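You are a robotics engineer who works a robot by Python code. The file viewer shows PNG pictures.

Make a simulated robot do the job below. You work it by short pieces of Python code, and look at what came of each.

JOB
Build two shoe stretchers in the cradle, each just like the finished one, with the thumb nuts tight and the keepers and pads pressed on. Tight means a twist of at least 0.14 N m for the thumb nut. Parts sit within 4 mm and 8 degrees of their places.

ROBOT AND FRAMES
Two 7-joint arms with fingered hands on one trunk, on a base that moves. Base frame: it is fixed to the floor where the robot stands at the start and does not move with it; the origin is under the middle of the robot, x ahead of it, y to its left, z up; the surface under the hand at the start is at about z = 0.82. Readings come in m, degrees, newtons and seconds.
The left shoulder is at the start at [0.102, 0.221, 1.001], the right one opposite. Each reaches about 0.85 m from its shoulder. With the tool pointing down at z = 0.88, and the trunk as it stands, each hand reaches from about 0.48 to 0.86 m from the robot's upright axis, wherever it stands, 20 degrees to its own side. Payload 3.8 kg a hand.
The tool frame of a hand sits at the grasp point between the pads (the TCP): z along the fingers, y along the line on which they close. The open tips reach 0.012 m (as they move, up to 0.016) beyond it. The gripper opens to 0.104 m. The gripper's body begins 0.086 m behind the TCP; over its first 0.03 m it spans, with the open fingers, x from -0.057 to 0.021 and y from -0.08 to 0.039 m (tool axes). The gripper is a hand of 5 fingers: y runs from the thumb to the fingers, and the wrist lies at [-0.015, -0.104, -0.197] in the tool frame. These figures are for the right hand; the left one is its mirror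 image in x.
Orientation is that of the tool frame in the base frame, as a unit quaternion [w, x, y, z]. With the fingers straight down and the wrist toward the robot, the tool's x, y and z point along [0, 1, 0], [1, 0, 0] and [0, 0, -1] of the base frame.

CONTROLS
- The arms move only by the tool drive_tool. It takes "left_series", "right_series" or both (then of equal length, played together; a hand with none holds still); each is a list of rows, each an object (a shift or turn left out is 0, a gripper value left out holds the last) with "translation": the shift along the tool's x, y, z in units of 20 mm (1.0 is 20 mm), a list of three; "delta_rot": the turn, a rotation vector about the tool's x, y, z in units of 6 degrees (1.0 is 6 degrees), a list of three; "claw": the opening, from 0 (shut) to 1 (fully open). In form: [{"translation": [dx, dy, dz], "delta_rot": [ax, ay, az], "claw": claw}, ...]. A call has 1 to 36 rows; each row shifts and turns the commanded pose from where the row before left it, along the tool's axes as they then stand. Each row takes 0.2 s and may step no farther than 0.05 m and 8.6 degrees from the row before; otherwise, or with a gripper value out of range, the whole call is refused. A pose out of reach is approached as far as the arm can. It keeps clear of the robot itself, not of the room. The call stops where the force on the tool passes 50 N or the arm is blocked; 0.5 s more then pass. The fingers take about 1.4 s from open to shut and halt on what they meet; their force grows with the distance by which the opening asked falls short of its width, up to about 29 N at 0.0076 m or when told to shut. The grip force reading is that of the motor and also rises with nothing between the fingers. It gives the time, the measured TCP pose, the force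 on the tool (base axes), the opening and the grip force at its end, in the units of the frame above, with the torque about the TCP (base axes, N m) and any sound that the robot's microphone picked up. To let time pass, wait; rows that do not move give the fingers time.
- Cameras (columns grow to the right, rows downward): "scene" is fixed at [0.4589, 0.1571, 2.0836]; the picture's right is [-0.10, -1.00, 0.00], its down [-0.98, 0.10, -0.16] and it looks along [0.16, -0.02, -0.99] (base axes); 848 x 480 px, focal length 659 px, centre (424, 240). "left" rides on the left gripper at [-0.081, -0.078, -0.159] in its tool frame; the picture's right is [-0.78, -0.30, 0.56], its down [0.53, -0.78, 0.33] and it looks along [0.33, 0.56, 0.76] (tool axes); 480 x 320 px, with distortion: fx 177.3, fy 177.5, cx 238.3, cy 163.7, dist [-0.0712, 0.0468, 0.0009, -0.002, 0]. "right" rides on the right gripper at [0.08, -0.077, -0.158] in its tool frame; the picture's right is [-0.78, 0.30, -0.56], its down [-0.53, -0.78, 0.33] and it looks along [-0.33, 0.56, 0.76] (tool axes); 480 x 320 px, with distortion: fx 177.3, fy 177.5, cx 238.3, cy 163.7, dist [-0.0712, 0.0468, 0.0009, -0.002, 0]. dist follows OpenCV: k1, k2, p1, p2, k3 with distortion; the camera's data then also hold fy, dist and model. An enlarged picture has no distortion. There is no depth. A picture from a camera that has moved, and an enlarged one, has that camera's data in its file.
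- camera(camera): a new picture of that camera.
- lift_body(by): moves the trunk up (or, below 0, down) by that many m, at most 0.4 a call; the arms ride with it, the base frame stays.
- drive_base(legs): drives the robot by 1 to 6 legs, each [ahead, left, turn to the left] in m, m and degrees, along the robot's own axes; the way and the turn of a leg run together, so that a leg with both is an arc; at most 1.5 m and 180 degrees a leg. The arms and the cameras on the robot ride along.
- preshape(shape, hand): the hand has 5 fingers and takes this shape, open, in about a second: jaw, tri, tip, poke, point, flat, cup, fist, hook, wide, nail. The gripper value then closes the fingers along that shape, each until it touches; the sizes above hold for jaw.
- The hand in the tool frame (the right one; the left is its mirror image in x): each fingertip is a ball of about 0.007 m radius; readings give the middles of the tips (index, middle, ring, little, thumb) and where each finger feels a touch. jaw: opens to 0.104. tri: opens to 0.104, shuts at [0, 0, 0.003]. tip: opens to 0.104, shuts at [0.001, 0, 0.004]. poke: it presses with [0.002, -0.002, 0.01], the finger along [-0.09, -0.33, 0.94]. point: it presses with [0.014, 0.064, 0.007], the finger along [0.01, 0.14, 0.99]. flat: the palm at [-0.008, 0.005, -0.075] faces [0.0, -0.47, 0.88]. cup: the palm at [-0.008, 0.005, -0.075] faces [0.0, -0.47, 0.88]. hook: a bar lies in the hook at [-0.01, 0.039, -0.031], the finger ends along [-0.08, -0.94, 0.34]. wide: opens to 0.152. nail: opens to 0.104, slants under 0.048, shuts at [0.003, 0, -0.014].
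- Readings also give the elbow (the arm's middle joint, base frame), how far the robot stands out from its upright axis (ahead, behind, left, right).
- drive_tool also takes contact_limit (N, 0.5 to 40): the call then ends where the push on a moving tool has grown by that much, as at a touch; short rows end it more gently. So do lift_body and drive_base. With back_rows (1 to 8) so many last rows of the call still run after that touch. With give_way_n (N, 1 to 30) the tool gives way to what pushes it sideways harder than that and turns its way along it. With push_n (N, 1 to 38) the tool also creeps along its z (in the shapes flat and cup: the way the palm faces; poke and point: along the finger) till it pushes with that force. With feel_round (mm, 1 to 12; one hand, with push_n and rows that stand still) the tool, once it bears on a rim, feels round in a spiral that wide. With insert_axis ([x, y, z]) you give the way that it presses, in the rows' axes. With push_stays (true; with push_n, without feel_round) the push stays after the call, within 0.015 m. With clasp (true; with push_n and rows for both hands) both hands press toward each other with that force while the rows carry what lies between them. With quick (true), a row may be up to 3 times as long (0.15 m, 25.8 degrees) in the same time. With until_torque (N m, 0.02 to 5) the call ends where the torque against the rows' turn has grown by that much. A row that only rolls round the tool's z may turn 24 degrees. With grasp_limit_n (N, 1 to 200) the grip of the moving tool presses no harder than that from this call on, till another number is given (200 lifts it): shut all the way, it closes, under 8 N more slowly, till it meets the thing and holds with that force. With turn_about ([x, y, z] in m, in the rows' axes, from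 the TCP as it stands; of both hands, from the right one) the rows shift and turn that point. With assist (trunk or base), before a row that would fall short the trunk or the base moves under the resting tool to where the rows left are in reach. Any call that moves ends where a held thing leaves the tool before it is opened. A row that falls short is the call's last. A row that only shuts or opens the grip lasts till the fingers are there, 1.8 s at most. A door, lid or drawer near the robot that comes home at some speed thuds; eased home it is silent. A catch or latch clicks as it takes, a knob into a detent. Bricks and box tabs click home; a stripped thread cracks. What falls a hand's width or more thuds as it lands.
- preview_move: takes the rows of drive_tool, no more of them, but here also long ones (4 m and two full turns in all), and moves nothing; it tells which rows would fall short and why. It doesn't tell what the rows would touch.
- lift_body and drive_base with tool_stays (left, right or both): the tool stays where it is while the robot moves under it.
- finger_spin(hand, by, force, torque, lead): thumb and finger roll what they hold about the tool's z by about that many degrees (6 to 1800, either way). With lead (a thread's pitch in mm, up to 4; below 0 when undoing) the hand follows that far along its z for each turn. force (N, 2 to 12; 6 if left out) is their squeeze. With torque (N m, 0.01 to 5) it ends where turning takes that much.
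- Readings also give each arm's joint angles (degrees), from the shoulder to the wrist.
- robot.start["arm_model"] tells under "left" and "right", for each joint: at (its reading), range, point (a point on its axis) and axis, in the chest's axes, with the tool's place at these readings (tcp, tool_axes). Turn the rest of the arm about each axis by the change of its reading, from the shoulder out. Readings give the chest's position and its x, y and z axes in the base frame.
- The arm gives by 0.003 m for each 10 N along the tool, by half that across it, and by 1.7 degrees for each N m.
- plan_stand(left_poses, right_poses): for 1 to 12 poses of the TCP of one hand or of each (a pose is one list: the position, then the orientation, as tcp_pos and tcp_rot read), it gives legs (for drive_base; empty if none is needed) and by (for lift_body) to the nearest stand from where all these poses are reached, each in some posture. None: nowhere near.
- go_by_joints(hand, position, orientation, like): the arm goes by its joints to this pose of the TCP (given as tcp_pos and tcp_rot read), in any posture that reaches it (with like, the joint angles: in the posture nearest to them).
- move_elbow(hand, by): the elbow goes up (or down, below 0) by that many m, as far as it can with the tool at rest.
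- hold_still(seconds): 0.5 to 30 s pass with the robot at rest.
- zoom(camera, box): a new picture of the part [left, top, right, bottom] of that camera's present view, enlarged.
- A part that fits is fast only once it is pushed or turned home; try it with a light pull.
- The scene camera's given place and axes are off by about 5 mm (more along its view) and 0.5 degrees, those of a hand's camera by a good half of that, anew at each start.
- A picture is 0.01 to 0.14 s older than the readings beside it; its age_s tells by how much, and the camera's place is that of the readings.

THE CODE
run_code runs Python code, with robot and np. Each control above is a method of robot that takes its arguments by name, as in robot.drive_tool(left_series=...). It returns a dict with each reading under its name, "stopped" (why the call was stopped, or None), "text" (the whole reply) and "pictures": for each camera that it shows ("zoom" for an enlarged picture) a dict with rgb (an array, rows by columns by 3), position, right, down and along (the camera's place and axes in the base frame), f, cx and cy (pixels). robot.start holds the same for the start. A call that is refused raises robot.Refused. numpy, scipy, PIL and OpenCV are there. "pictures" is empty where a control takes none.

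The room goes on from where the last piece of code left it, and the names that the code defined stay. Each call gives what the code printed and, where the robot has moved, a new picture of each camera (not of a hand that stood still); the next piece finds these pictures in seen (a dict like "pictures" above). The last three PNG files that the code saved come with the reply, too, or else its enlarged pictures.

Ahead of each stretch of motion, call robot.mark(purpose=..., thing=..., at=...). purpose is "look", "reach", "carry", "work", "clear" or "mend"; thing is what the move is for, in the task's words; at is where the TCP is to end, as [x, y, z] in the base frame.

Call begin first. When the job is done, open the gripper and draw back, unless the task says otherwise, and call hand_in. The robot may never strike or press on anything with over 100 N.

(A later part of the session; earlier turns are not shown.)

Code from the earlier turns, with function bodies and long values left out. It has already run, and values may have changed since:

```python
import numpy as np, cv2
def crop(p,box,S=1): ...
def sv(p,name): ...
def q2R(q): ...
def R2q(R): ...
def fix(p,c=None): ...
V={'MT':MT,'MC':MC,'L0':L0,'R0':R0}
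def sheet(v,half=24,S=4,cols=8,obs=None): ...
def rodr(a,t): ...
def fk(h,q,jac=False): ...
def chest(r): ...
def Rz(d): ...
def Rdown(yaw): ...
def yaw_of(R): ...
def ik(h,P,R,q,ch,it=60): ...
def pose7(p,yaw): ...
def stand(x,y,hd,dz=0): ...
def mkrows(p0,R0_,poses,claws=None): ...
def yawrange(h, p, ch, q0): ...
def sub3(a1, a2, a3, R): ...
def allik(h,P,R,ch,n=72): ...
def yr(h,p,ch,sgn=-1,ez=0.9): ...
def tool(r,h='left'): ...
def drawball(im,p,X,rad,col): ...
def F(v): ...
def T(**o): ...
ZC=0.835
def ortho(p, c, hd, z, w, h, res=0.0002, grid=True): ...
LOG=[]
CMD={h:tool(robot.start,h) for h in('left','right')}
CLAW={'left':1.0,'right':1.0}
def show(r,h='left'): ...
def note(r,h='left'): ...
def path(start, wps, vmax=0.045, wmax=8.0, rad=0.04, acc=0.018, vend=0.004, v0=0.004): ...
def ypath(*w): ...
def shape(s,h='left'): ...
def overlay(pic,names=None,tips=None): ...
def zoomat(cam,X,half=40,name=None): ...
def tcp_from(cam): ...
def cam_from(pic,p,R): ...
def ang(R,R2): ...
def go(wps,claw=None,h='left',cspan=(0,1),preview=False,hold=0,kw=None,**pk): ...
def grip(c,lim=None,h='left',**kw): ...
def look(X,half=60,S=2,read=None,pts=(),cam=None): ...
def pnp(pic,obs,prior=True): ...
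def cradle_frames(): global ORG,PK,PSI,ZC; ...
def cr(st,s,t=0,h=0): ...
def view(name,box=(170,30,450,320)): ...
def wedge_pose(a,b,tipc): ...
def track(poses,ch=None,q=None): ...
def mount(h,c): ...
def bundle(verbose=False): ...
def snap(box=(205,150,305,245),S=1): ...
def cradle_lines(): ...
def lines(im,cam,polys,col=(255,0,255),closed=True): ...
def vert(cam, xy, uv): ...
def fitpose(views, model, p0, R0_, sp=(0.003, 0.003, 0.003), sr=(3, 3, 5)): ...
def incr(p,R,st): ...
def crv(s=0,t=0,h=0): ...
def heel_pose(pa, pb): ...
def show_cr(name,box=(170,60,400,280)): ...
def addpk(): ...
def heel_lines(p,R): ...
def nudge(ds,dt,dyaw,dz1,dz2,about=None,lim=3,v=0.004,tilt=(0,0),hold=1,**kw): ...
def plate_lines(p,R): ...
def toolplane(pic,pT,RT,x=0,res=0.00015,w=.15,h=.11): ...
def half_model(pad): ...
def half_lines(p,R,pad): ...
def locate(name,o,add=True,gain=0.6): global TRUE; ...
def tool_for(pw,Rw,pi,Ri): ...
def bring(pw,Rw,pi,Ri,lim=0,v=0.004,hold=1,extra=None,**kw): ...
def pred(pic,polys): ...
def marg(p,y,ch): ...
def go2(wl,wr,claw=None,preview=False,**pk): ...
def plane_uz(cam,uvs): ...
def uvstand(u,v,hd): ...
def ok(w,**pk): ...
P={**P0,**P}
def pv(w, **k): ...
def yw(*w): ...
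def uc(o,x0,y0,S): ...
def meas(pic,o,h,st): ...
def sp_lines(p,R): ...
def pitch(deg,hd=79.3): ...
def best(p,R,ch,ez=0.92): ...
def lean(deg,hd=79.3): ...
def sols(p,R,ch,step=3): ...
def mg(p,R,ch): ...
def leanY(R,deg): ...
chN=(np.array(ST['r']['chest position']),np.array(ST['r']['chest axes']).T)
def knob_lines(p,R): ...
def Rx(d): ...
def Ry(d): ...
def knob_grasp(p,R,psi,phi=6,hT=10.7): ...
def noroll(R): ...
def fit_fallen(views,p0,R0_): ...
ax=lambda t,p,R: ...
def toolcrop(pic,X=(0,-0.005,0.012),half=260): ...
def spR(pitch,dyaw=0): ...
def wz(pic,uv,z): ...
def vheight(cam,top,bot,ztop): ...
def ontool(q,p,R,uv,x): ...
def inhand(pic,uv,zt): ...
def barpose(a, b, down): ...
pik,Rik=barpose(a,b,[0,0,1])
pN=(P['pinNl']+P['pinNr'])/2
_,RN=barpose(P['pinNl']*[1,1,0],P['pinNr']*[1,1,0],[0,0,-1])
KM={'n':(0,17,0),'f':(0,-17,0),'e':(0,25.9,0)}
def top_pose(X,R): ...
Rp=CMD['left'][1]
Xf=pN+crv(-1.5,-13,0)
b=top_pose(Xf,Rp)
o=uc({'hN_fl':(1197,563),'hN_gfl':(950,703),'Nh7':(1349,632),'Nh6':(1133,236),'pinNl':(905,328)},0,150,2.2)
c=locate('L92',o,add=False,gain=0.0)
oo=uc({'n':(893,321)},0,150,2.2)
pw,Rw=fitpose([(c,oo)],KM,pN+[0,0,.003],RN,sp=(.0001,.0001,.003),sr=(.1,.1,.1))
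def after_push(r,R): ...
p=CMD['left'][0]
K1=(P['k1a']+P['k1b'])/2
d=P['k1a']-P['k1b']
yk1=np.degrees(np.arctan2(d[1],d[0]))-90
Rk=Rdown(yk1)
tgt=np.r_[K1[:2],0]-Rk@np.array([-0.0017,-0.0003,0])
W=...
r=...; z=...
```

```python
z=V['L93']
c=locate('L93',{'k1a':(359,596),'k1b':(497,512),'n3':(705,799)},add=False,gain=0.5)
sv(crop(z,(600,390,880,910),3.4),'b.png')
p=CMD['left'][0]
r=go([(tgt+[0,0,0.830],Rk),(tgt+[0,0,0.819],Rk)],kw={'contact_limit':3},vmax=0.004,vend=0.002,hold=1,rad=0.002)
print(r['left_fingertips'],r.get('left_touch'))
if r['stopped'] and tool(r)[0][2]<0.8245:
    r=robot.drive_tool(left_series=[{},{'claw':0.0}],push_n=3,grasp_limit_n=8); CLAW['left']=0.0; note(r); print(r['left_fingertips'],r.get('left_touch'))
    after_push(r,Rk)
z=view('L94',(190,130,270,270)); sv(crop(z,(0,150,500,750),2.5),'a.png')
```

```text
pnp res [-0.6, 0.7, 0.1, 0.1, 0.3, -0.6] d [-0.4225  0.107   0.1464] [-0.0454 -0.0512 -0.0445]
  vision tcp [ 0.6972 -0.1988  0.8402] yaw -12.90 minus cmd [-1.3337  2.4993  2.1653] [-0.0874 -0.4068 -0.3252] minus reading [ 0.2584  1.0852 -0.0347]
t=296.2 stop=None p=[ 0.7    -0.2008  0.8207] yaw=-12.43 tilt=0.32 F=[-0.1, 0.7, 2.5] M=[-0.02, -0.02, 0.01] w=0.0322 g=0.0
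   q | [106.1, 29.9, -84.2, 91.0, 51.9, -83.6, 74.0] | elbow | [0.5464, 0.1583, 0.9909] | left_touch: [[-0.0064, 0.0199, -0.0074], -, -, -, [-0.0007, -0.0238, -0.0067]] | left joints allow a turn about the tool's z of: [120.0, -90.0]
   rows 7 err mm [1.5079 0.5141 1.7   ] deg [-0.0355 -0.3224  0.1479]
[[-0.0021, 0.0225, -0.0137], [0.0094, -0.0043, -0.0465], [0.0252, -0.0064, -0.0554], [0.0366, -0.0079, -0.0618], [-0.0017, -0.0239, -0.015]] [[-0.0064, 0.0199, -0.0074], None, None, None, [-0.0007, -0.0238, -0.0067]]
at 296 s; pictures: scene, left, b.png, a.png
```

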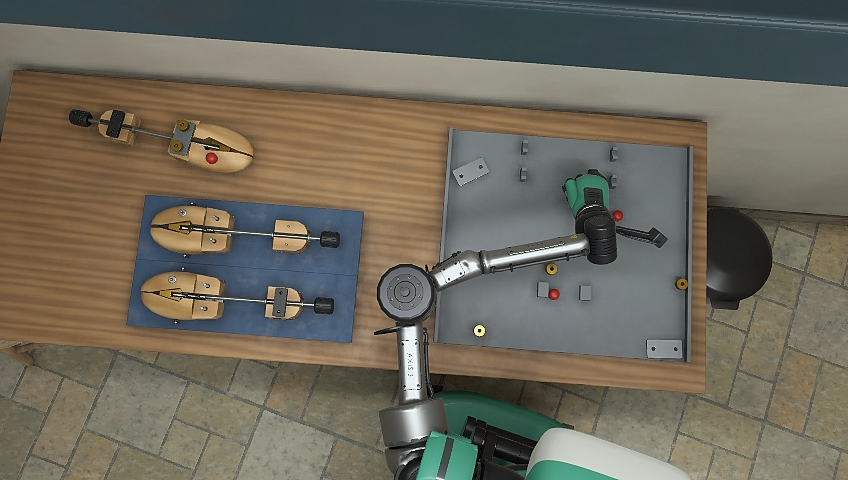

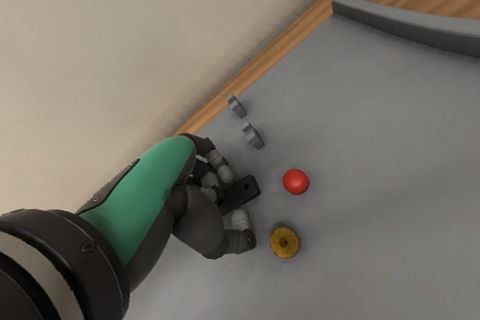

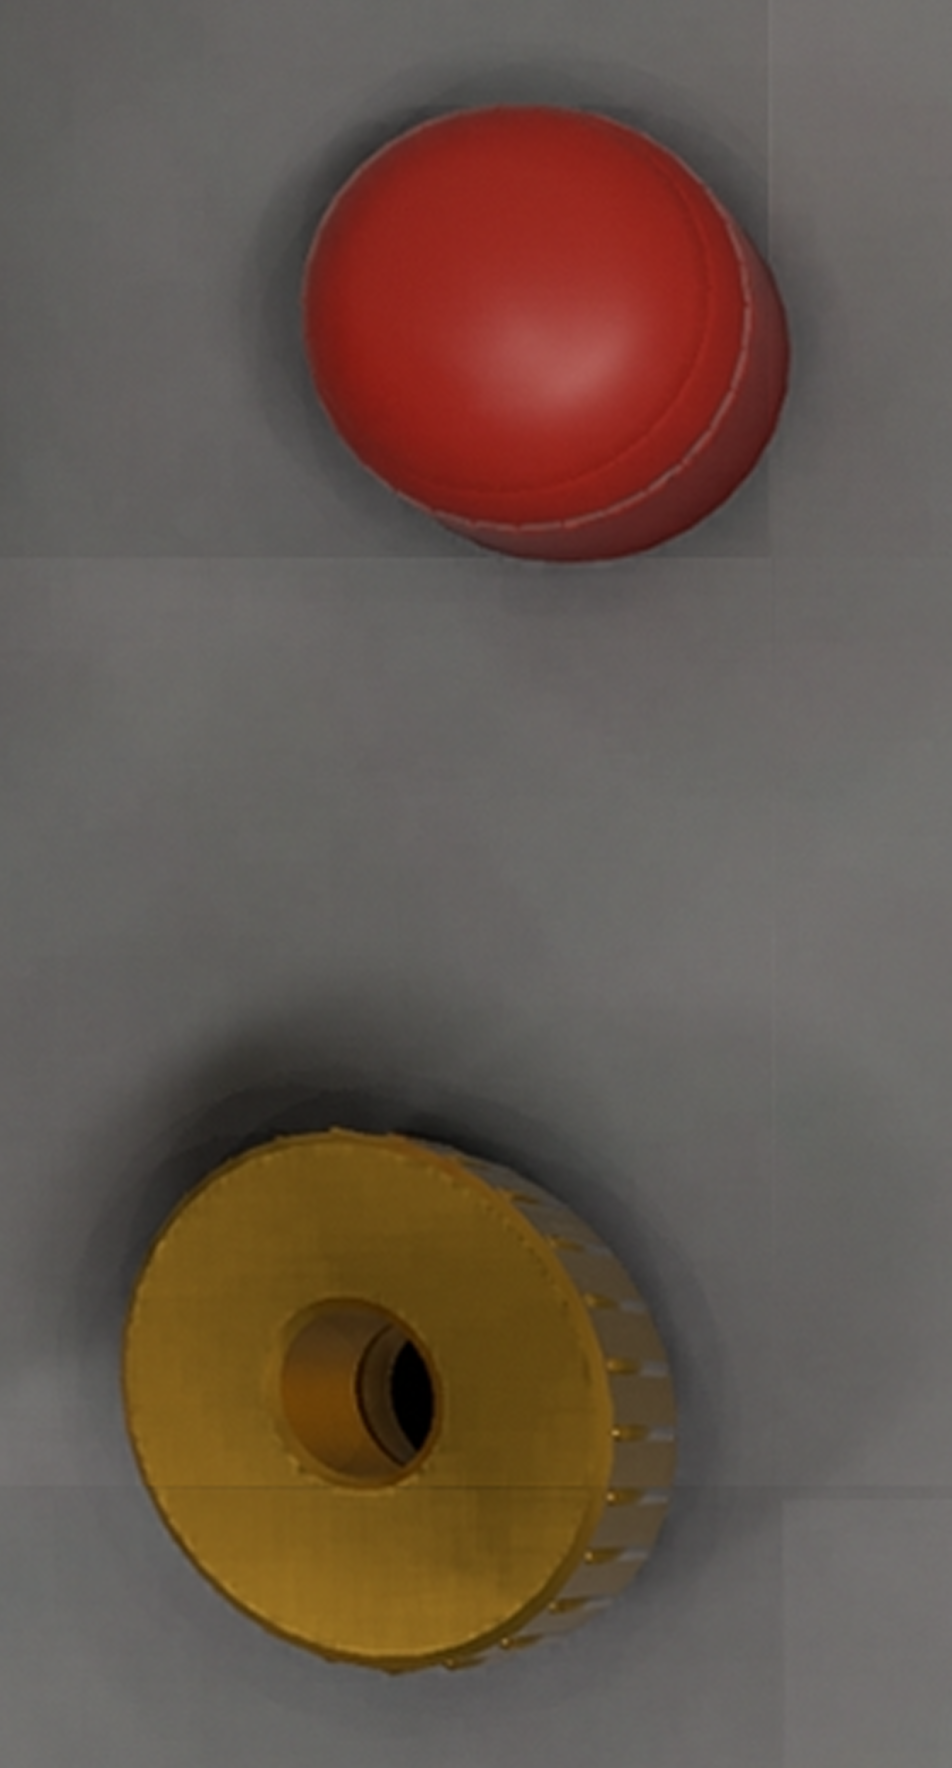

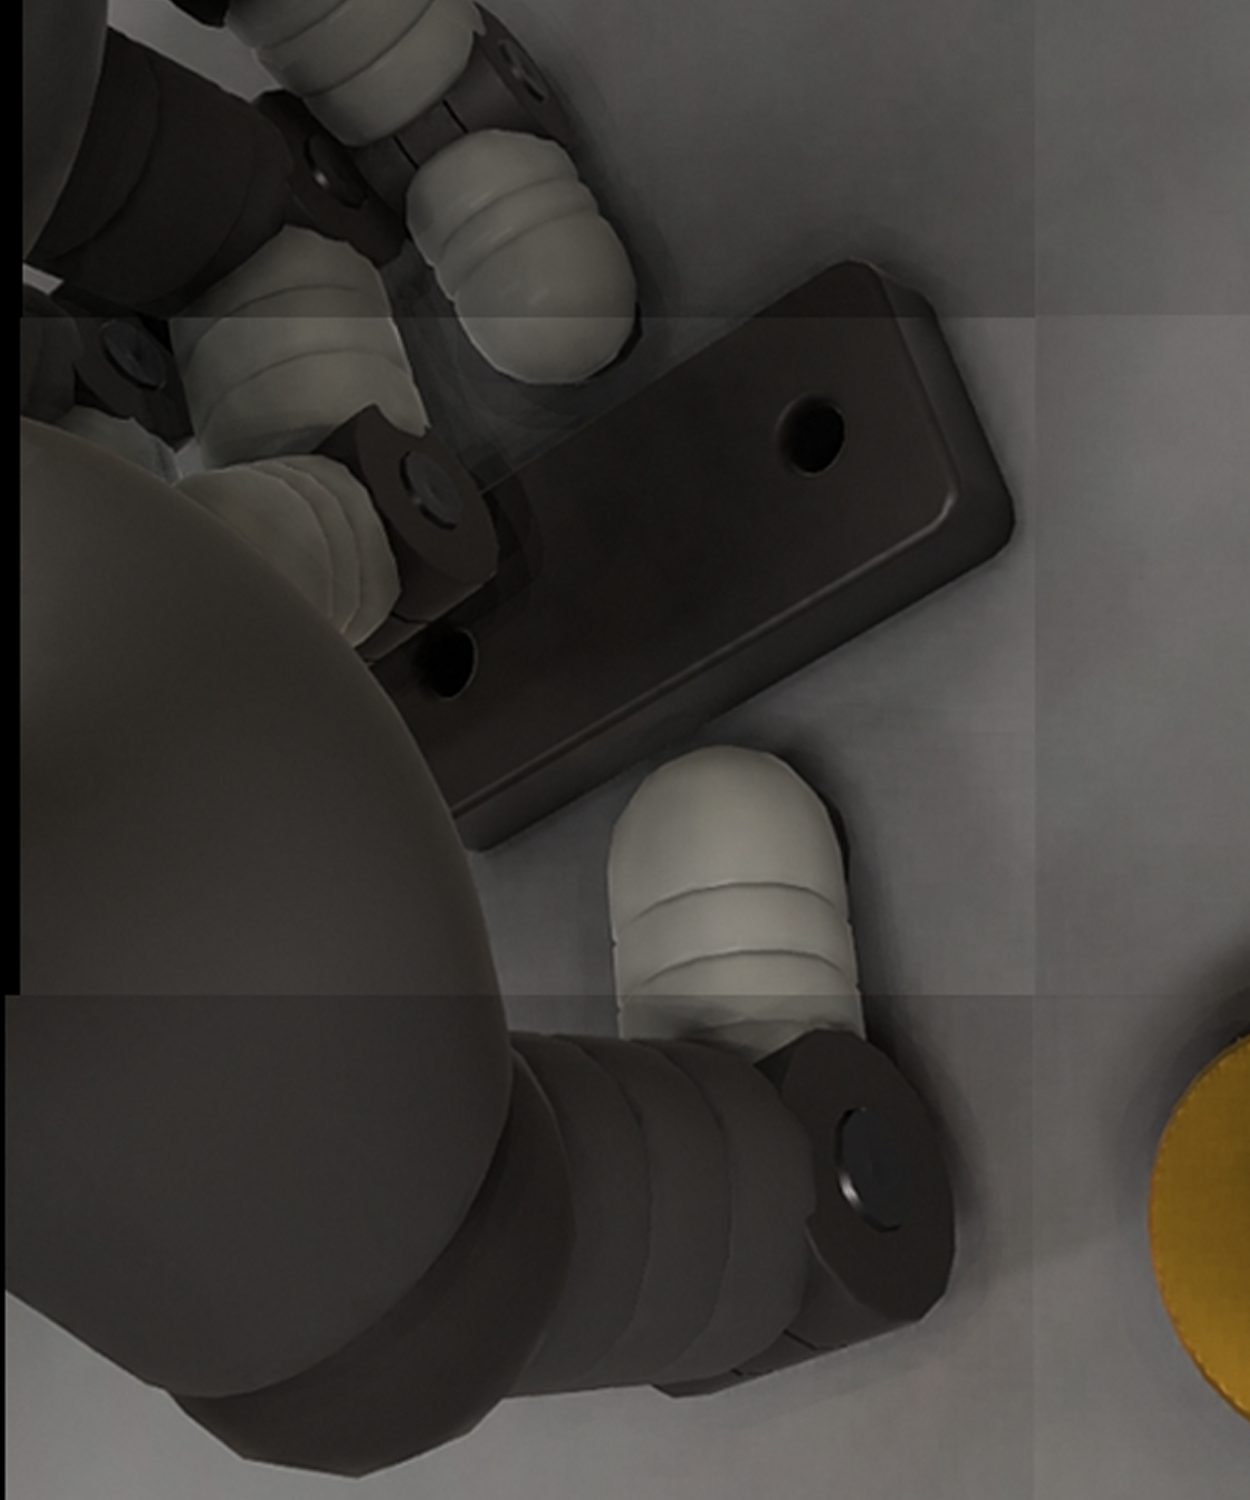

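```python
r=robot.drive_tool(left_series=[{'claw':0.0}],push_n=3,grasp_limit_n=8); CLAW['left']=0.0; note(r); print(r['left_fingertips'],r.get('left_touch'))
after_push(r,Rk); p,R=CMD['left']
z=view('L95',(190,130,270,270)); sv(crop(z,(0,150,500,750),2.5),'b.png')
pF=(P['pinFl']+P['pinFr'])/2; _,RF=barpose(P['pinFr']*[1,1,0],P['pinFl']*[1,1,0],[0,0,-1]); print(incr(pF,RF,'F'))
tp,tR=tool_for(pF+[0,0,0.017],RF,pik,Rik); print(tp,yaw_of(tR))
t=r.get('left_touch')
W=[(p+[0,0,0.045],R),(np.array([0.69,0.05,0.90]),Rdown(30)),(tp+crv(-40,0,18),tR),(tp,tR)]
if t and t[0] and t[4] and 0.016<r['left_gripper_width']<0.021 and ok(W,vmax=0.04,acc=0.012,rad=0.03):
    robot.mark(purpose='carry',thing='keeper',at=(tp-[0,0,0.013]).tolist())
    r=go(W,vmax=0.04,acc=0.012,rad=0.03,hold=2); print(r.get('left_touch'))
    z=view('L96',(170,100,380,290)); sv(overlay(z),'a.png')
    V['S96']=zoomat('scene',cr('F',-134,0,40),half=70); sv(overlay(crop(V['S96'],(0,0,848,480),2),['pinFl','pinFr','hF_fl','Fh7']),'c.png')
```

```text
t=296.9 stop=None p=[ 0.7001 -0.2006  0.8204] yaw=-12.43 tilt=0.32 F=[0.6, 0.9, 2.8] M=[-0.01, 0.0, 0.0] w=0.0237 g=0.1
   q | [106.0, 29.9, -84.2, 91.0, 51.9, -83.6, 74.0] | elbow | [0.5464, 0.1583, 0.9909] | left_touch: [[-0.0057, 0.0117, -0.0091], -, -, -, [-0.0021, -0.0171, -0.0094]] | left joints allow a turn about the tool's z of: [120.0, -90.0]
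[[-0.0031, 0.017, -0.0142], [0.0094, -0.0043, -0.0465], [0.0252, -0.0064, -0.0554], [0.0366, -0.0079, -0.0618], [-0.0016, -0.0191, -0.0152]] [[-0.0057, 0.0117, -0.0091], None, None, None, [-0.0021, -0.0171, -0.0094]]
(array([-133.87,    0.95,   38.89]), array([  0.  ,   0.  , 179.87]))
[0.6897 0.3706 0.8799] 78.80572578038512
at 297 s; pictures: scene, left, b.png
```

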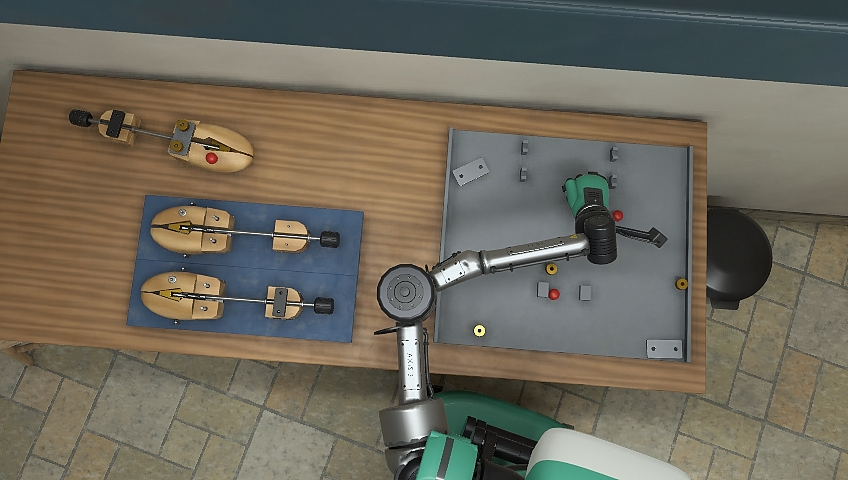

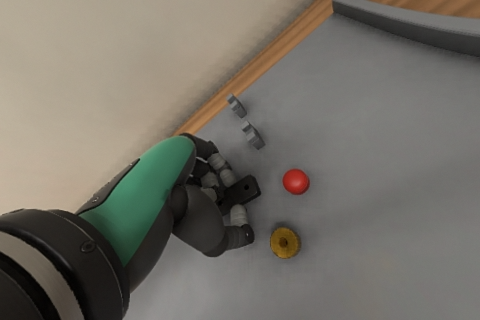

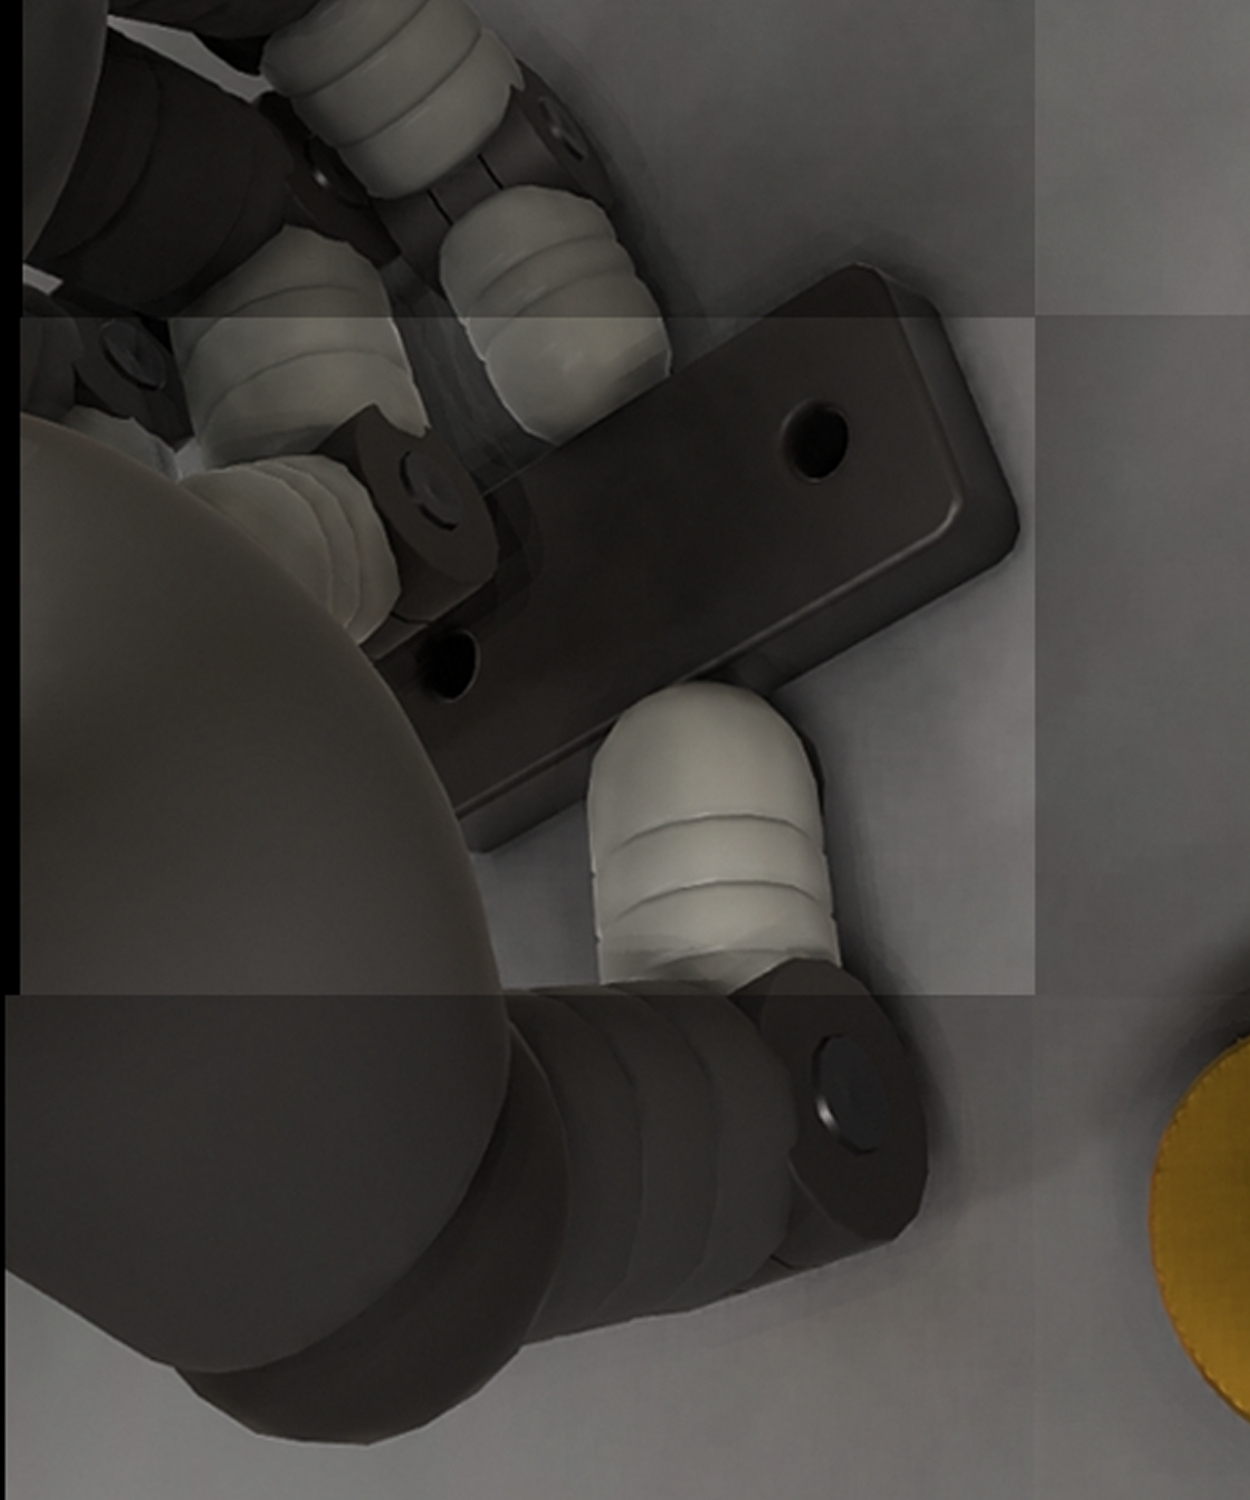

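```python
robot.mark(purpose='reach',thing='keeper',at=CMD['left'][0].tolist())
r=robot.drive_tool(left_series=[{'claw':0.0}]*3,push_n=3,grasp_limit_n=8); note(r); print(r['left_fingertips'],r.get('left_touch'))
after_push(r,Rk); p,R=CMD['left']
t=r.get('left_touch')
W=[(p+[0,0,0.045],R),(np.array([0.69,0.05,0.90]),Rdown(30)),(tp+crv(-40,0,18),tR),(tp,tR)]
if t and t[0] and t[4] and 0.016<r['left_gripper_width']<0.021 and r['left_grasp_force']>6 and ok(W,vmax=0.04,acc=0.012,rad=0.03):
    robot.mark(purpose='carry',thing='keeper',at=(tp-[0,0,0.013]).tolist())
    r=go(W,vmax=0.04,acc=0.012,rad=0.03,hold=2); print(r.get('left_touch'))
    z=view('L96',(170,100,380,290)); sv(overlay(z),'a.png')
    V['S96']=zoomat('scene',cr('F',-134,0,40),half=70); sv(overlay(crop(V['S96'],(0,0,848,480),2),['pinFl','pinFr','hF_fl','Fh7']),'c.png')
```

```text
t=298.1 stop=None p=[ 0.7    -0.2006  0.8208] yaw=-12.43 tilt=0.32 F=[-0.7, 0.8, 2.9] M=[-0.03, -0.07, 0.03] w=0.0177 g=8.1
   q | [106.1, 29.9, -84.2, 91.0, 51.9, -83.6, 74.0] | elbow | [0.5464, 0.1583, 0.9909] | left_mean force: [0.27, 0.46, 2.72] | left_touch: [[-0.002, 0.0109, -0.01], -, -, -, [-0.0016, -0.012, -0.0119]] | right_mean force: [0.2, 0.01, -0.13] | left joints allow a turn about the tool's z of: [120.0, -90.0]
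[[-0.0026, 0.0156, -0.0132], [0.0085, -0.0038, -0.0556], [0.0257, -0.0074, -0.0618], [0.0365, -0.0084, -0.0683], [-0.0027, -0.017, -0.0146]] [[-0.002, 0.0109, -0.01], None, None, None, [-0.0016, -0.012, -0.0119]]
19 rows: every row is in reach
t=299.6 stop=stopped in row 1 (left hand): the arm was blocked (forearm on something outside); the commanded pose is now the measured one p=[ 0.6992 -0.2007  0.8259] yaw=-12.34 tilt=0.36 F=[0.2, -0.3, -0.8] M=[-0.04, 0.0, 0.05] w=0.0166 g=7.8
   q | [82.4, 21.1, -52.4, 90.6, 28.9, -97.3, 57.6] | elbow | [0.5244, 0.1318, 0.898] | left_touch: [[-0.0013, 0.0101, -0.0107], -, -, -, [-0.0009, -0.0104, -0.0125]] | left joints allow a turn about the tool's z of: [120.0, -90.0] | the left forearm leant on something, up to 24 N | stops so far: 1 | stopped in row 1 (left hand): the arm was blocked (forearm on something outside); the commanded pose is now the measured one
   rows 21 err mm [   9.4874 -571.3283  -54.0176] deg [ -0.1644  -0.3686 -91.1457]
[[-0.0013, 0.0101, -0.0107], None, None, None, [-0.0009, -0.0104, -0.0125]]
at 300 s; pictures: scene, left, a.png, c.png
```

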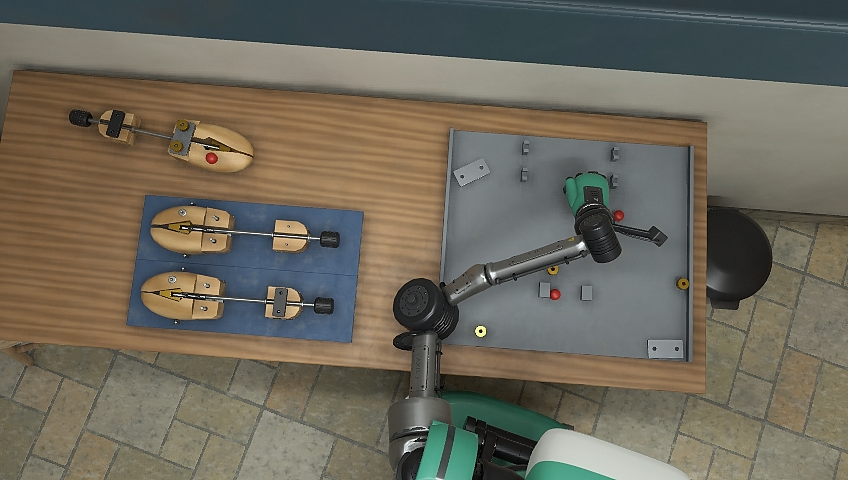

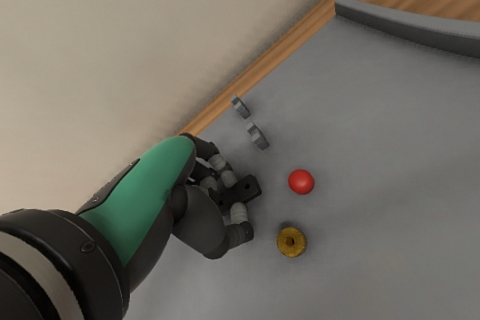

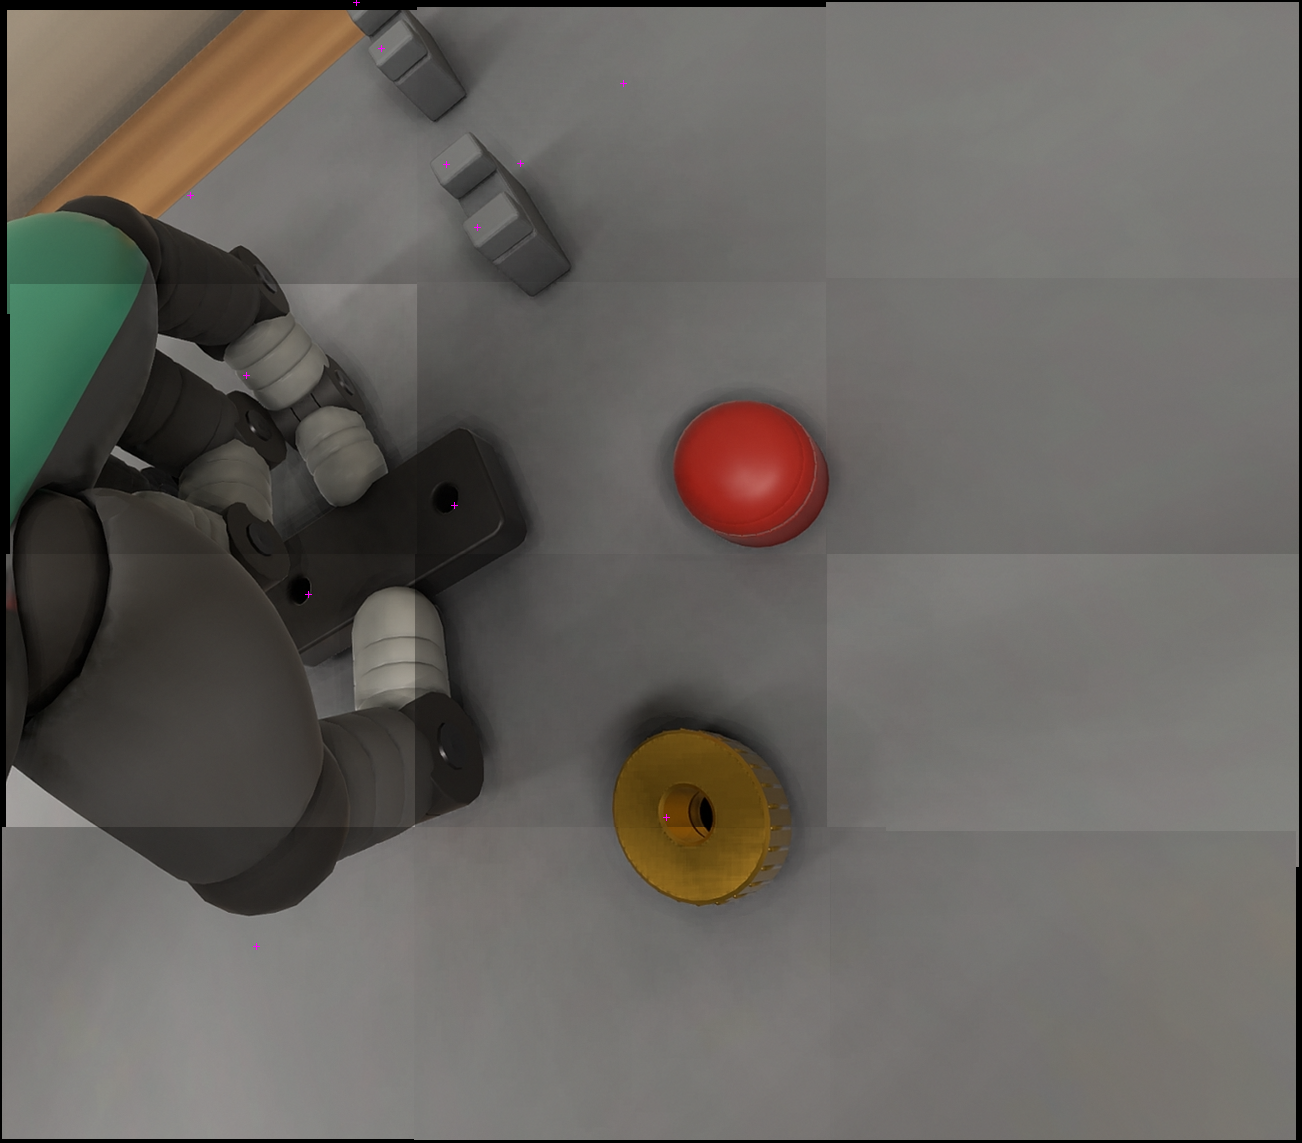

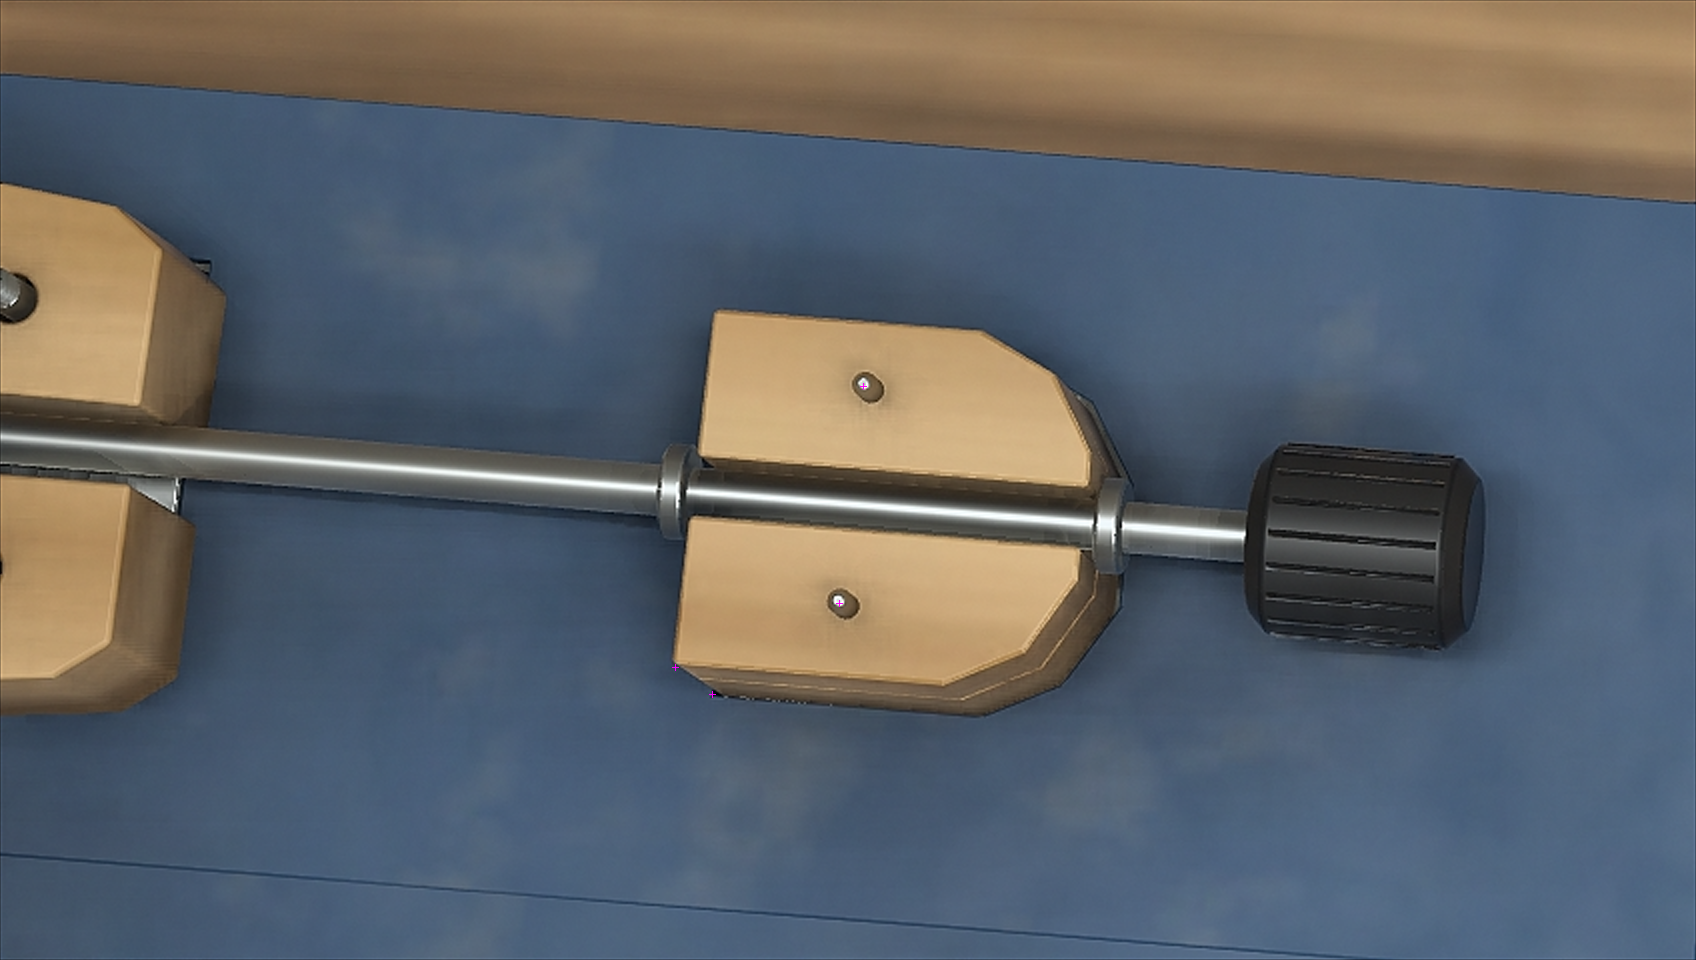

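```python
print(r['text'])
print(robot.start['arm_model']['left'])
rr=go([(CMD['left'][0]+[0,0,0.045],CMD['left'][1])],preview=True); print(rr['text']); print(rr.keys())
```

```text
clock: 299.6
left_tcp_pos: [0.6992, -0.2007, 0.8259]
left_tcp_rot: [0.003, 0.779, 0.627, -0.001]
left_force: [0.2, -0.3, -0.8]
left_moment: [-0.04, 0.0, 0.05]
left_gripper_width: 0.0166
left_grasp_force: 7.8
left_shape: nail
left_fingertips: [[-0.0033, 0.0164, -0.0134], [0.009, -0.0033, -0.058], [0.0251, -0.0054, -0.065], [0.0369, -0.0051, -0.0705], [-0.0027, -0.017, -0.0146]]
left_touch: [[-0.0013, 0.0101, -0.0107], -, -, -, [-0.0009, -0.0104, -0.0125]]
left_joint angles: [82.4, 21.1, -52.4, 90.6, 28.9, -97.3, 57.6]
left_elbow: [0.5244, 0.1318, 0.898]
right_tcp_pos: [0.2375, -0.4738, 1.1088]
right_tcp_rot: [-0.001, 0.888, 0.461, 0.001]
right_force: [0.4, 0.9, -0.4]
right_moment: [0.06, 0.01, -0.03]
right_gripper_width: 0.1037
right_grasp_force: 0.1
right_shape: jaw
right_fingertips: [[0.0063, 0.0583, 0.0026], [-0.0116, 0.0586, 0.0045], [-0.0284, 0.0588, -0.0004], [-0.0434, 0.0569, -0.0194], [0.0006, -0.0595, 0.0018]]
right_joint angles: [165.4, 86.6, -83.1, 119.1, -80.4, 116.2, -138.5]
right_elbow: [-0.0355, -0.5076, 1.0414]
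left joints allow a turn about the tool's z of: [120.0, -90.0]
the left forearm leant on something, up to 24 N
trunk travel left (down, up): [-0.102, 0.354]
robot x, y, heading: [0.0673, 0.0038, -25.0]
stands out: [0.72, 0.381, 0.382, 0.576]
chest position: [0.1241, -0.0199, 1.0152]
chest axes: [[0.8586, -0.3997, -0.3211], [0.4221, 0.9066, -0.0001], [0.2911, -0.1354, 0.9471]]
stops so far: 1
stopped in row 1 (left hand): the arm was blocked (forearm on something outside); the commanded pose is now the measured one
{'at': [117.16, 38.59, -47.68, 99.49, 69.95, -115.17, 48.02], 'range': [[-66.0, 170.0], [-23.0, 147.0], [-147.0, 147.0], [2.0, 144.0], [-164.0, 164.0], [-115.0, 115.0], [-172.0, 172.0]], 'point': [[0.0396, 0.1521, 0.0002], [0.0396, 0.2211, 0.0002], [0.1005, 0.2758, 0.0314], [0.2457, 0.3862, 0.1284], [0.2651, 0.3309, 0.2203], [0.2621, 0.1809, 0.3853], [0.3077, 0.1809, 0.3545]], 'axis': [[0.0, -1.0, 0.0], [-0.4567, 0.0, 0.8896], [-0.6953, -0.6238, -0.357], [0.7113, -0.5262, -0.466], [0.0132, 0.6729, -0.7397], [-0.4164, -0.6688, -0.6159], [-0.8284, -0.0001, 0.5601]], 'slides': [False, False, False, False, False, False, False], 'tcp': [0.4249, 0.1659, 0.2326], 'tool_axes': [[-0.0001, 1.0, 0.0], [0.9459, 0.0001, 0.3245], [0.3245, 0.0, -0.9459]]}
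3 rows: every row is in reach
every row is in reach
left fingertips at the last pose, as now bent (base frame): [[0.714, -0.207, 0.883], [0.698, -0.191, 0.928], [0.7, -0.175, 0.935], [0.702, -0.163, 0.941], [0.682, -0.2, 0.885]]
dict_keys(['stopped', 'text', 'every row is in reach', 'left fingertips at the last pose, as now bent (base frame)', 'pictures'])
at 300 s; pictures: scene
```

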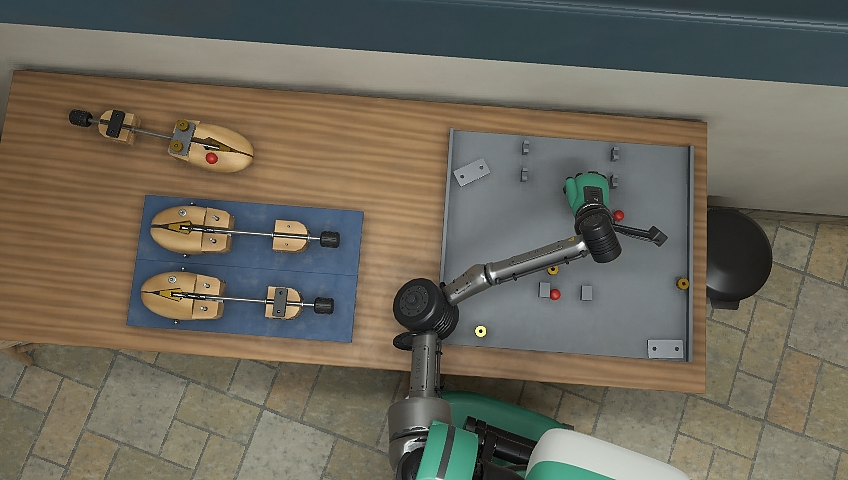

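```python
def chest(r): return np.array(r['chest position']),np.array(r['chest axes']).T
ch=chest(r); print(chN)
def scan(poses,ch,step=1):
    for i,(p_,R_) in list(enumerate(poses))[::step]:
        Q,E,m=allik('left',p_,R_,ch,120); k=(Q[:,5]<0)&(Q[:,2]<0)&(E[:,2]>0.85)
        if not k.any(): print(i,'none'); continue
        Q,E,m=np.degrees(Q[k]),E[k],m[k]; j=np.argmax(m); 
        print(i,np.round(p_,3),round(yaw_of(R_)),'Ez %.3f..%.3f'%(E[:,2].min(),E[:,2].max()),'best',np.round(Q[j]).astype(int).tolist(),'Ez %.3f m %.0f'%(E[j,2],m[j]),'| at 0.99:',np.round(Q[np.argmin(abs(E[:,2]-0.99)+0.1*(Q[:,0]>150))]).astype(int).tolist())
poses=path(CMD['left'],W,vmax=0.04,acc=0.012,rad=0.03); scan(poses,ch)
print([ (round(l['clock'],1),round(l['left_elbow'][2],3)) for l in LOG if 'left_elbow' in l])
```

```text
(array([ 0.1227, -0.0181,  1.0225]), array([[ 0.8611,  0.4224,  0.2829],
       [-0.4013,  0.9064, -0.1319],
       [-0.3122,  0.    ,  0.95  ]]))
0 [ 0.699 -0.201  0.835] -12 Ez 0.855..1.186 best [124, 29, -104, 90, 66, -73, 80] Ez 1.065 m 42 | at 0.99: [106, 30, -82, 90, 52, -85, 72]
1 [ 0.7   -0.199  0.854] -13 Ez 0.854..1.199 best [126, 29, -104, 90, 69, -74, 78] Ez 1.074 m 41 | at 0.99: [105, 29, -78, 90, 52, -88, 70]
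2 [ 0.699 -0.179  0.868] -9 Ez 0.851..1.205 best [130, 31, -107, 93, 72, -75, 81] Ez 1.093 m 40 | at 0.99: [104, 31, -74, 93, 50, -93, 71]
3 [ 0.698 -0.142  0.873] -3 Ez 0.856..1.210 best [133, 36, -109, 98, 72, -79, 86] Ez 1.098 m 36 | at 0.99: [104, 36, -73, 98, 51, -98, 76]
4 [ 0.696 -0.104  0.879] 4 Ez 0.905..1.212 best [135, 40, -110, 103, 72, -83, 91] Ez 1.101 m 32 | at 0.99: [103, 41, -71, 103, 51, -102, 80]
5 [ 0.695 -0.066  0.884] 10 Ez 0.931..1.210 best [141, 44, -115, 107, 74, -85, 95] Ez 1.114 m 29 | at 0.99: [102, 45, -69, 107, 51, -107, 84]
6 [ 0.693 -0.028  0.889] 17 Ez 0.960..1.204 best [144, 49, -117, 110, 74, -88, 99] Ez 1.114 m 26 | at 0.99: [104, 51, -70, 110, 54, -109, 89]
7 [0.692 0.01  0.894] 23 Ez 0.990..1.186 best [147, 54, -119, 113, 75, -92, 101] Ez 1.111 m 23 | at 0.99: [101, 55, -67, 113, 54, -113, 91]
8 [0.69  0.047 0.899] 30 Ez 1.008..1.174 best [150, 58, -121, 115, 75, -96, 104] Ez 1.106 m 19 | at 0.99: [108, 61, -73, 115, 58, -113, 96]
9 [0.689 0.086 0.9  ] 36 Ez 1.012..1.146 best [153, 63, -124, 116, 74, -99, 106] Ez 1.099 m 16 | at 0.99: [109, 66, -75, 116, 60, -115, 99]
10 [0.688 0.124 0.899] 43 Ez 1.027..1.114 best [157, 68, -128, 117, 73, -102, 107] Ez 1.090 m 13 | at 0.99: [120, 72, -86, 117, 63, -113, 103]
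11 [0.687 0.162 0.899] 49 Ez 1.029..1.092 best [162, 72, -133, 117, 72, -105, 109] Ez 1.079 m 8 | at 0.99: [125, 76, -92, 117, 64, -114, 105]
12 [0.686 0.2   0.899] 56 Ez 1.031..1.236 best [13, 140, -1, 116, 96, -75, 113] Ez 1.220 m 7 | at 0.99: [134, 80, -101, 116, 64, -115, 106]
13 [0.685 0.238 0.899] 63 Ez 1.045..1.235 best [17, 126, 0, 115, 88, -87, 114] Ez 1.173 m 21 | at 0.99: [169, 82, -138, 115, 67, -113, 109]
14 [0.684 0.276 0.898] 69 Ez 1.119..1.241 best [21, 124, -6, 113, 86, -90, 115] Ez 1.163 m 23 | at 0.99: [23, 113, -1, 113, 79, -100, 114]
15 [0.683 0.314 0.898] 76 Ez 1.049..1.238 best [25, 124, -12, 110, 87, -91, 116] Ez 1.163 m 23 | at 0.99: [36, 98, -7, 110, 67, -113, 110]
16 [0.685 0.344 0.892] 79 Ez 1.028..1.236 best [28, 122, -16, 107, 85, -91, 114] Ez 1.153 m 24 | at 0.99: [66, 96, -36, 107, 61, -115, 107]
17 [0.688 0.362 0.884] 79 Ez 1.010..1.235 best [30, 121, -20, 106, 83, -89, 113] Ez 1.146 m 26 | at 0.99: [108, 95, -76, 106, 57, -115, 103]
18 [0.69  0.371 0.88 ] 79 Ez 1.007..1.232 best [31, 120, -21, 105, 82, -89, 112] Ez 1.143 m 26 | at 0.99: [113, 96, -82, 105, 56, -114, 102]
[(0.9, 1.054), (3.3, 1.029), (4.3, 1.008), (6.0, 1.008), (7.8, 1.018), (11.5, 1.172), (12.5, 1.16), (14.2, 1.16), (18.1, 1.038), (19.2, 1.036), (20.9, 1.037), (22.4, 1.047), (23.3, 1.046), (26.9, 1.144), (27.9, 1.134), (29.0, 1.134), (32.2, 1.023), (33.7, 1.016), (34.9, 1.018), (36.4, 1.018), (37.9, 1.048), (38.8, 1.048), (41.4, 1.1), (42.5, 1.092), (44.4, 1.094), (45.9, 1.091), (50.3, 1.029), (51.7, 1.03), (52.8, 1.025), (53.7, 1.028), (54.2, 1.028), (55.7, 1.028), (57.2, 1.038), (58.1, 1.038), (62.0, 1.063), (63.1, 1.054), (64.4, 1.054), (69.1, 1.052), (70.2, 1.047), (73.2, 1.03), (74.7, 1.03), (76.8, 1.043), (78.6, 1.042), (79.5, 1.043), (84.2, 1.12), (85.3, 1.11), (86.6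, 1.11), (90.7, 0.989), (91.8, 0.989), (93.5, 0.99), (98.6, 1.137), (99.8, 1.125), (101.4, 1.129), (107.6, 0.969), (108.5, 0.966), (109.8, 0.96), (111.3, 0.96), (116.1, 1.168), (117.2, 1.147), (118.9, 1.147), (123.5, 1.013), (125.4, 1.011), (126.9, 1.011), (131.4, 1.127), (132.3, 1.126), (138.5, 1.113), (139.8, 1.113), (145.8, 0.975), (147.4, 0.965), (149.8, 0.945), (151.3, 0.945), (156.5, 1.101), (158.4, 1.084), (159.7, 1.084), (164.7, 1.006), (166.5, 0.993), (168.5, 0.986), (169.1, 0.986), (170.6, 0.986), (175.4, 1.073), (176.9, 1.062), (178.8, 1.062), (180.0, 1.065), (180.7, 1.065), (182.8, 1.055), (183.8, 1.058), (187.3, 1.043), (188.8, 1.021), (190.3, 1.021), (193.8, 0.997), (195.2, 0.997), (196.9, 0.997), (202.8, 1.085), (204.2, 1.091), (205.5, 1.091), (210.2, 0.93), (212.0, 0.921), (213.1, 0.918), (214.9, 0.908), (216.2, 0.909), (221.7, 1.055), (223.3, 1.042), (224.2, 1.046), (225.3, 1.046), (226.7, 1.053), (231.8, 1.016), (233.6, 1.012), (234.4, 1.012), (236.1, 1.012), (240.5, 1.039), (242.0, 1.028), (243.1, 1.028), (244.5, 1.033), (249.2, 0.998), (251.2, 1.01), (253.3, 1.006), (254.5, 1.005), (256.1, 1.005), (258.0, 0.992), (258.6, 0.993), (261.0, 0.989), (262.5, 0.989), (263.9, 1.0), (264.8, 1.0), (268.4, 1.035), (269.5, 1.023), (271.0, 1.018), (272.9, 1.018), (274.1, 1.025), (278.4, 1.002), (280.8, 1.003), (283.6, 1.002), (285.4, 1.001), (287.2, 1.005), (288.4, 1.007), (289.8, 1.007), (294.5, 1.0), (296.2, 0.991), (296.9, 0.991), (298.1, 0.991), (299.6, 0.898)]
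at 300 s; pictures: none, as the robot has not moved
```

```python
def margins(W,start=None,ez=0.97,**pk):
    out=[]
    for p_,R_ in path(start or CMD['left'],W,**pk):
        Q,E,m=allik('left',p_,R_,ch,90); k=(Q[:,5]<0)&(Q[:,2]<np.radians(-45))&(E[:,2]>ez)&(Q[:,0]>np.radians(80))
        out.append(int(m[k].max()) if k.any() else -1)
    return out
p,R=CMD['left']
_,RFa=barpose(P['pinFl']*[1,1,0],P['pinFr']*[1,1,0],[0,0,-1]); tpa,tRa=tool_for(pF+[0,0,0.017],RFa,pik,Rik)
WA=[(p+[0,0,0.045],R),(np.array([0.66,0.08,0.90]),Rdown(-58)),(tpa+crv(-40,0,18),tRa),(tpa,tRa)]
print('A',margins(WA))
for x,y,yw in [(0.69,0.25,10),(0.72,0.25,20),(0.76,0.15,35),(0.74,0.2,30)]:
    WB=[(p+[0,0,0.045],R),(np.array([x,y,0.90]),Rdown(yw)),(tp+crv(-10,0,18),tR),(tp,tR)]
    print('B',x,y,yw,margins(WB))
for st in 'FN':
    print(st,'keeper',[(yw,margins([(cr(st,-134,0,27),Rdown(yw))],start=(cr(st,-134,0,28),Rdown(yw)))[0]) for yw in (-100.7,-60,-30,0,30,60,79.3)])
    print(st,'strap',[(yw,margins([(cr(st,0,0,35),Rdown(yw))],start=(cr(st,0,0,36),Rdown(yw)))[0]) for yw in (-100.7,-60,-30,-10.7,0,30,60,79.3,100,120)])
    print(st,'pad',[(yw,margins([(cr(st,65,-27,45),Rdown(yw))],start=(cr(st,65,-27,46),Rdown(yw)))[0]) for yw in (-100.7,-60,-30,-10.7,0,30,60,79.3,100,120)])
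```

```text
A [41, 40, 41, 38, 32, 28, 26, 26, 28, 32, 39, 35, 27, 16, -1, -1, 6]
B 0.69 0.25 10 [41, 40, 39, 36, 34, 30, 26, 23, 21, 12, 20, 21, 22, 22, 23, 22, 18, 14, 8, 4, 1, 0, 2]
B 0.72 0.25 20 [41, 40, 38, 37, 34, 32, 29, 27, 25, 25, -1, 27, 26, 21, 17, 13, 9, 5, 1, 0, 2]
B 0.76 0.15 35 [41, 40, 37, 34, 32, 30, 28, 25, 23, 20, 16, 11, 5, -1, -1, 0, 2]
B 0.74 0.2 30 [41, 40, 38, 35, 33, 31, 29, 27, 25, 23, 20, 15, 10, -1, -1, 2, -1, 0, 2]
F keeper [(-100.7, 7), (-60, 37), (-30, 33), (0, 30), (30, 29), (60, 19), (79.3, 3)]
F strap [(-100.7, -1), (-60, 16), (-30, 41), (-10.7, 37), (0, 35), (30, 35), (60, 33), (79.3, 18), (100, 4), (120, 2)]
F pad [(-100.7, -1), (-60, -1), (-30, -1), (-10.7, 43), (0, 47), (30, 44), (60, 35), (79.3, -1), (100, 17), (120, -1)]
N keeper [(-100.7, 17), (-60, 18), (-30, 9), (0, 5), (30, 8), (60, 9), (79.3, 13)]
N strap [(-100.7, -1), (-60, 25), (-30, 20), (-10.7, 15), (0, 12), (30, 12), (60, 18), (79.3, 21), (100, 14), (120, 0)]
N pad [(-100.7, -1), (-60, -1), (-30, 32), (-10.7, 28), (0, 25), (30, 22), (60, 26), (79.3, 28), (100, 15), (120, 2)]
at 300 s; pictures: none, as the robot has not moved
```

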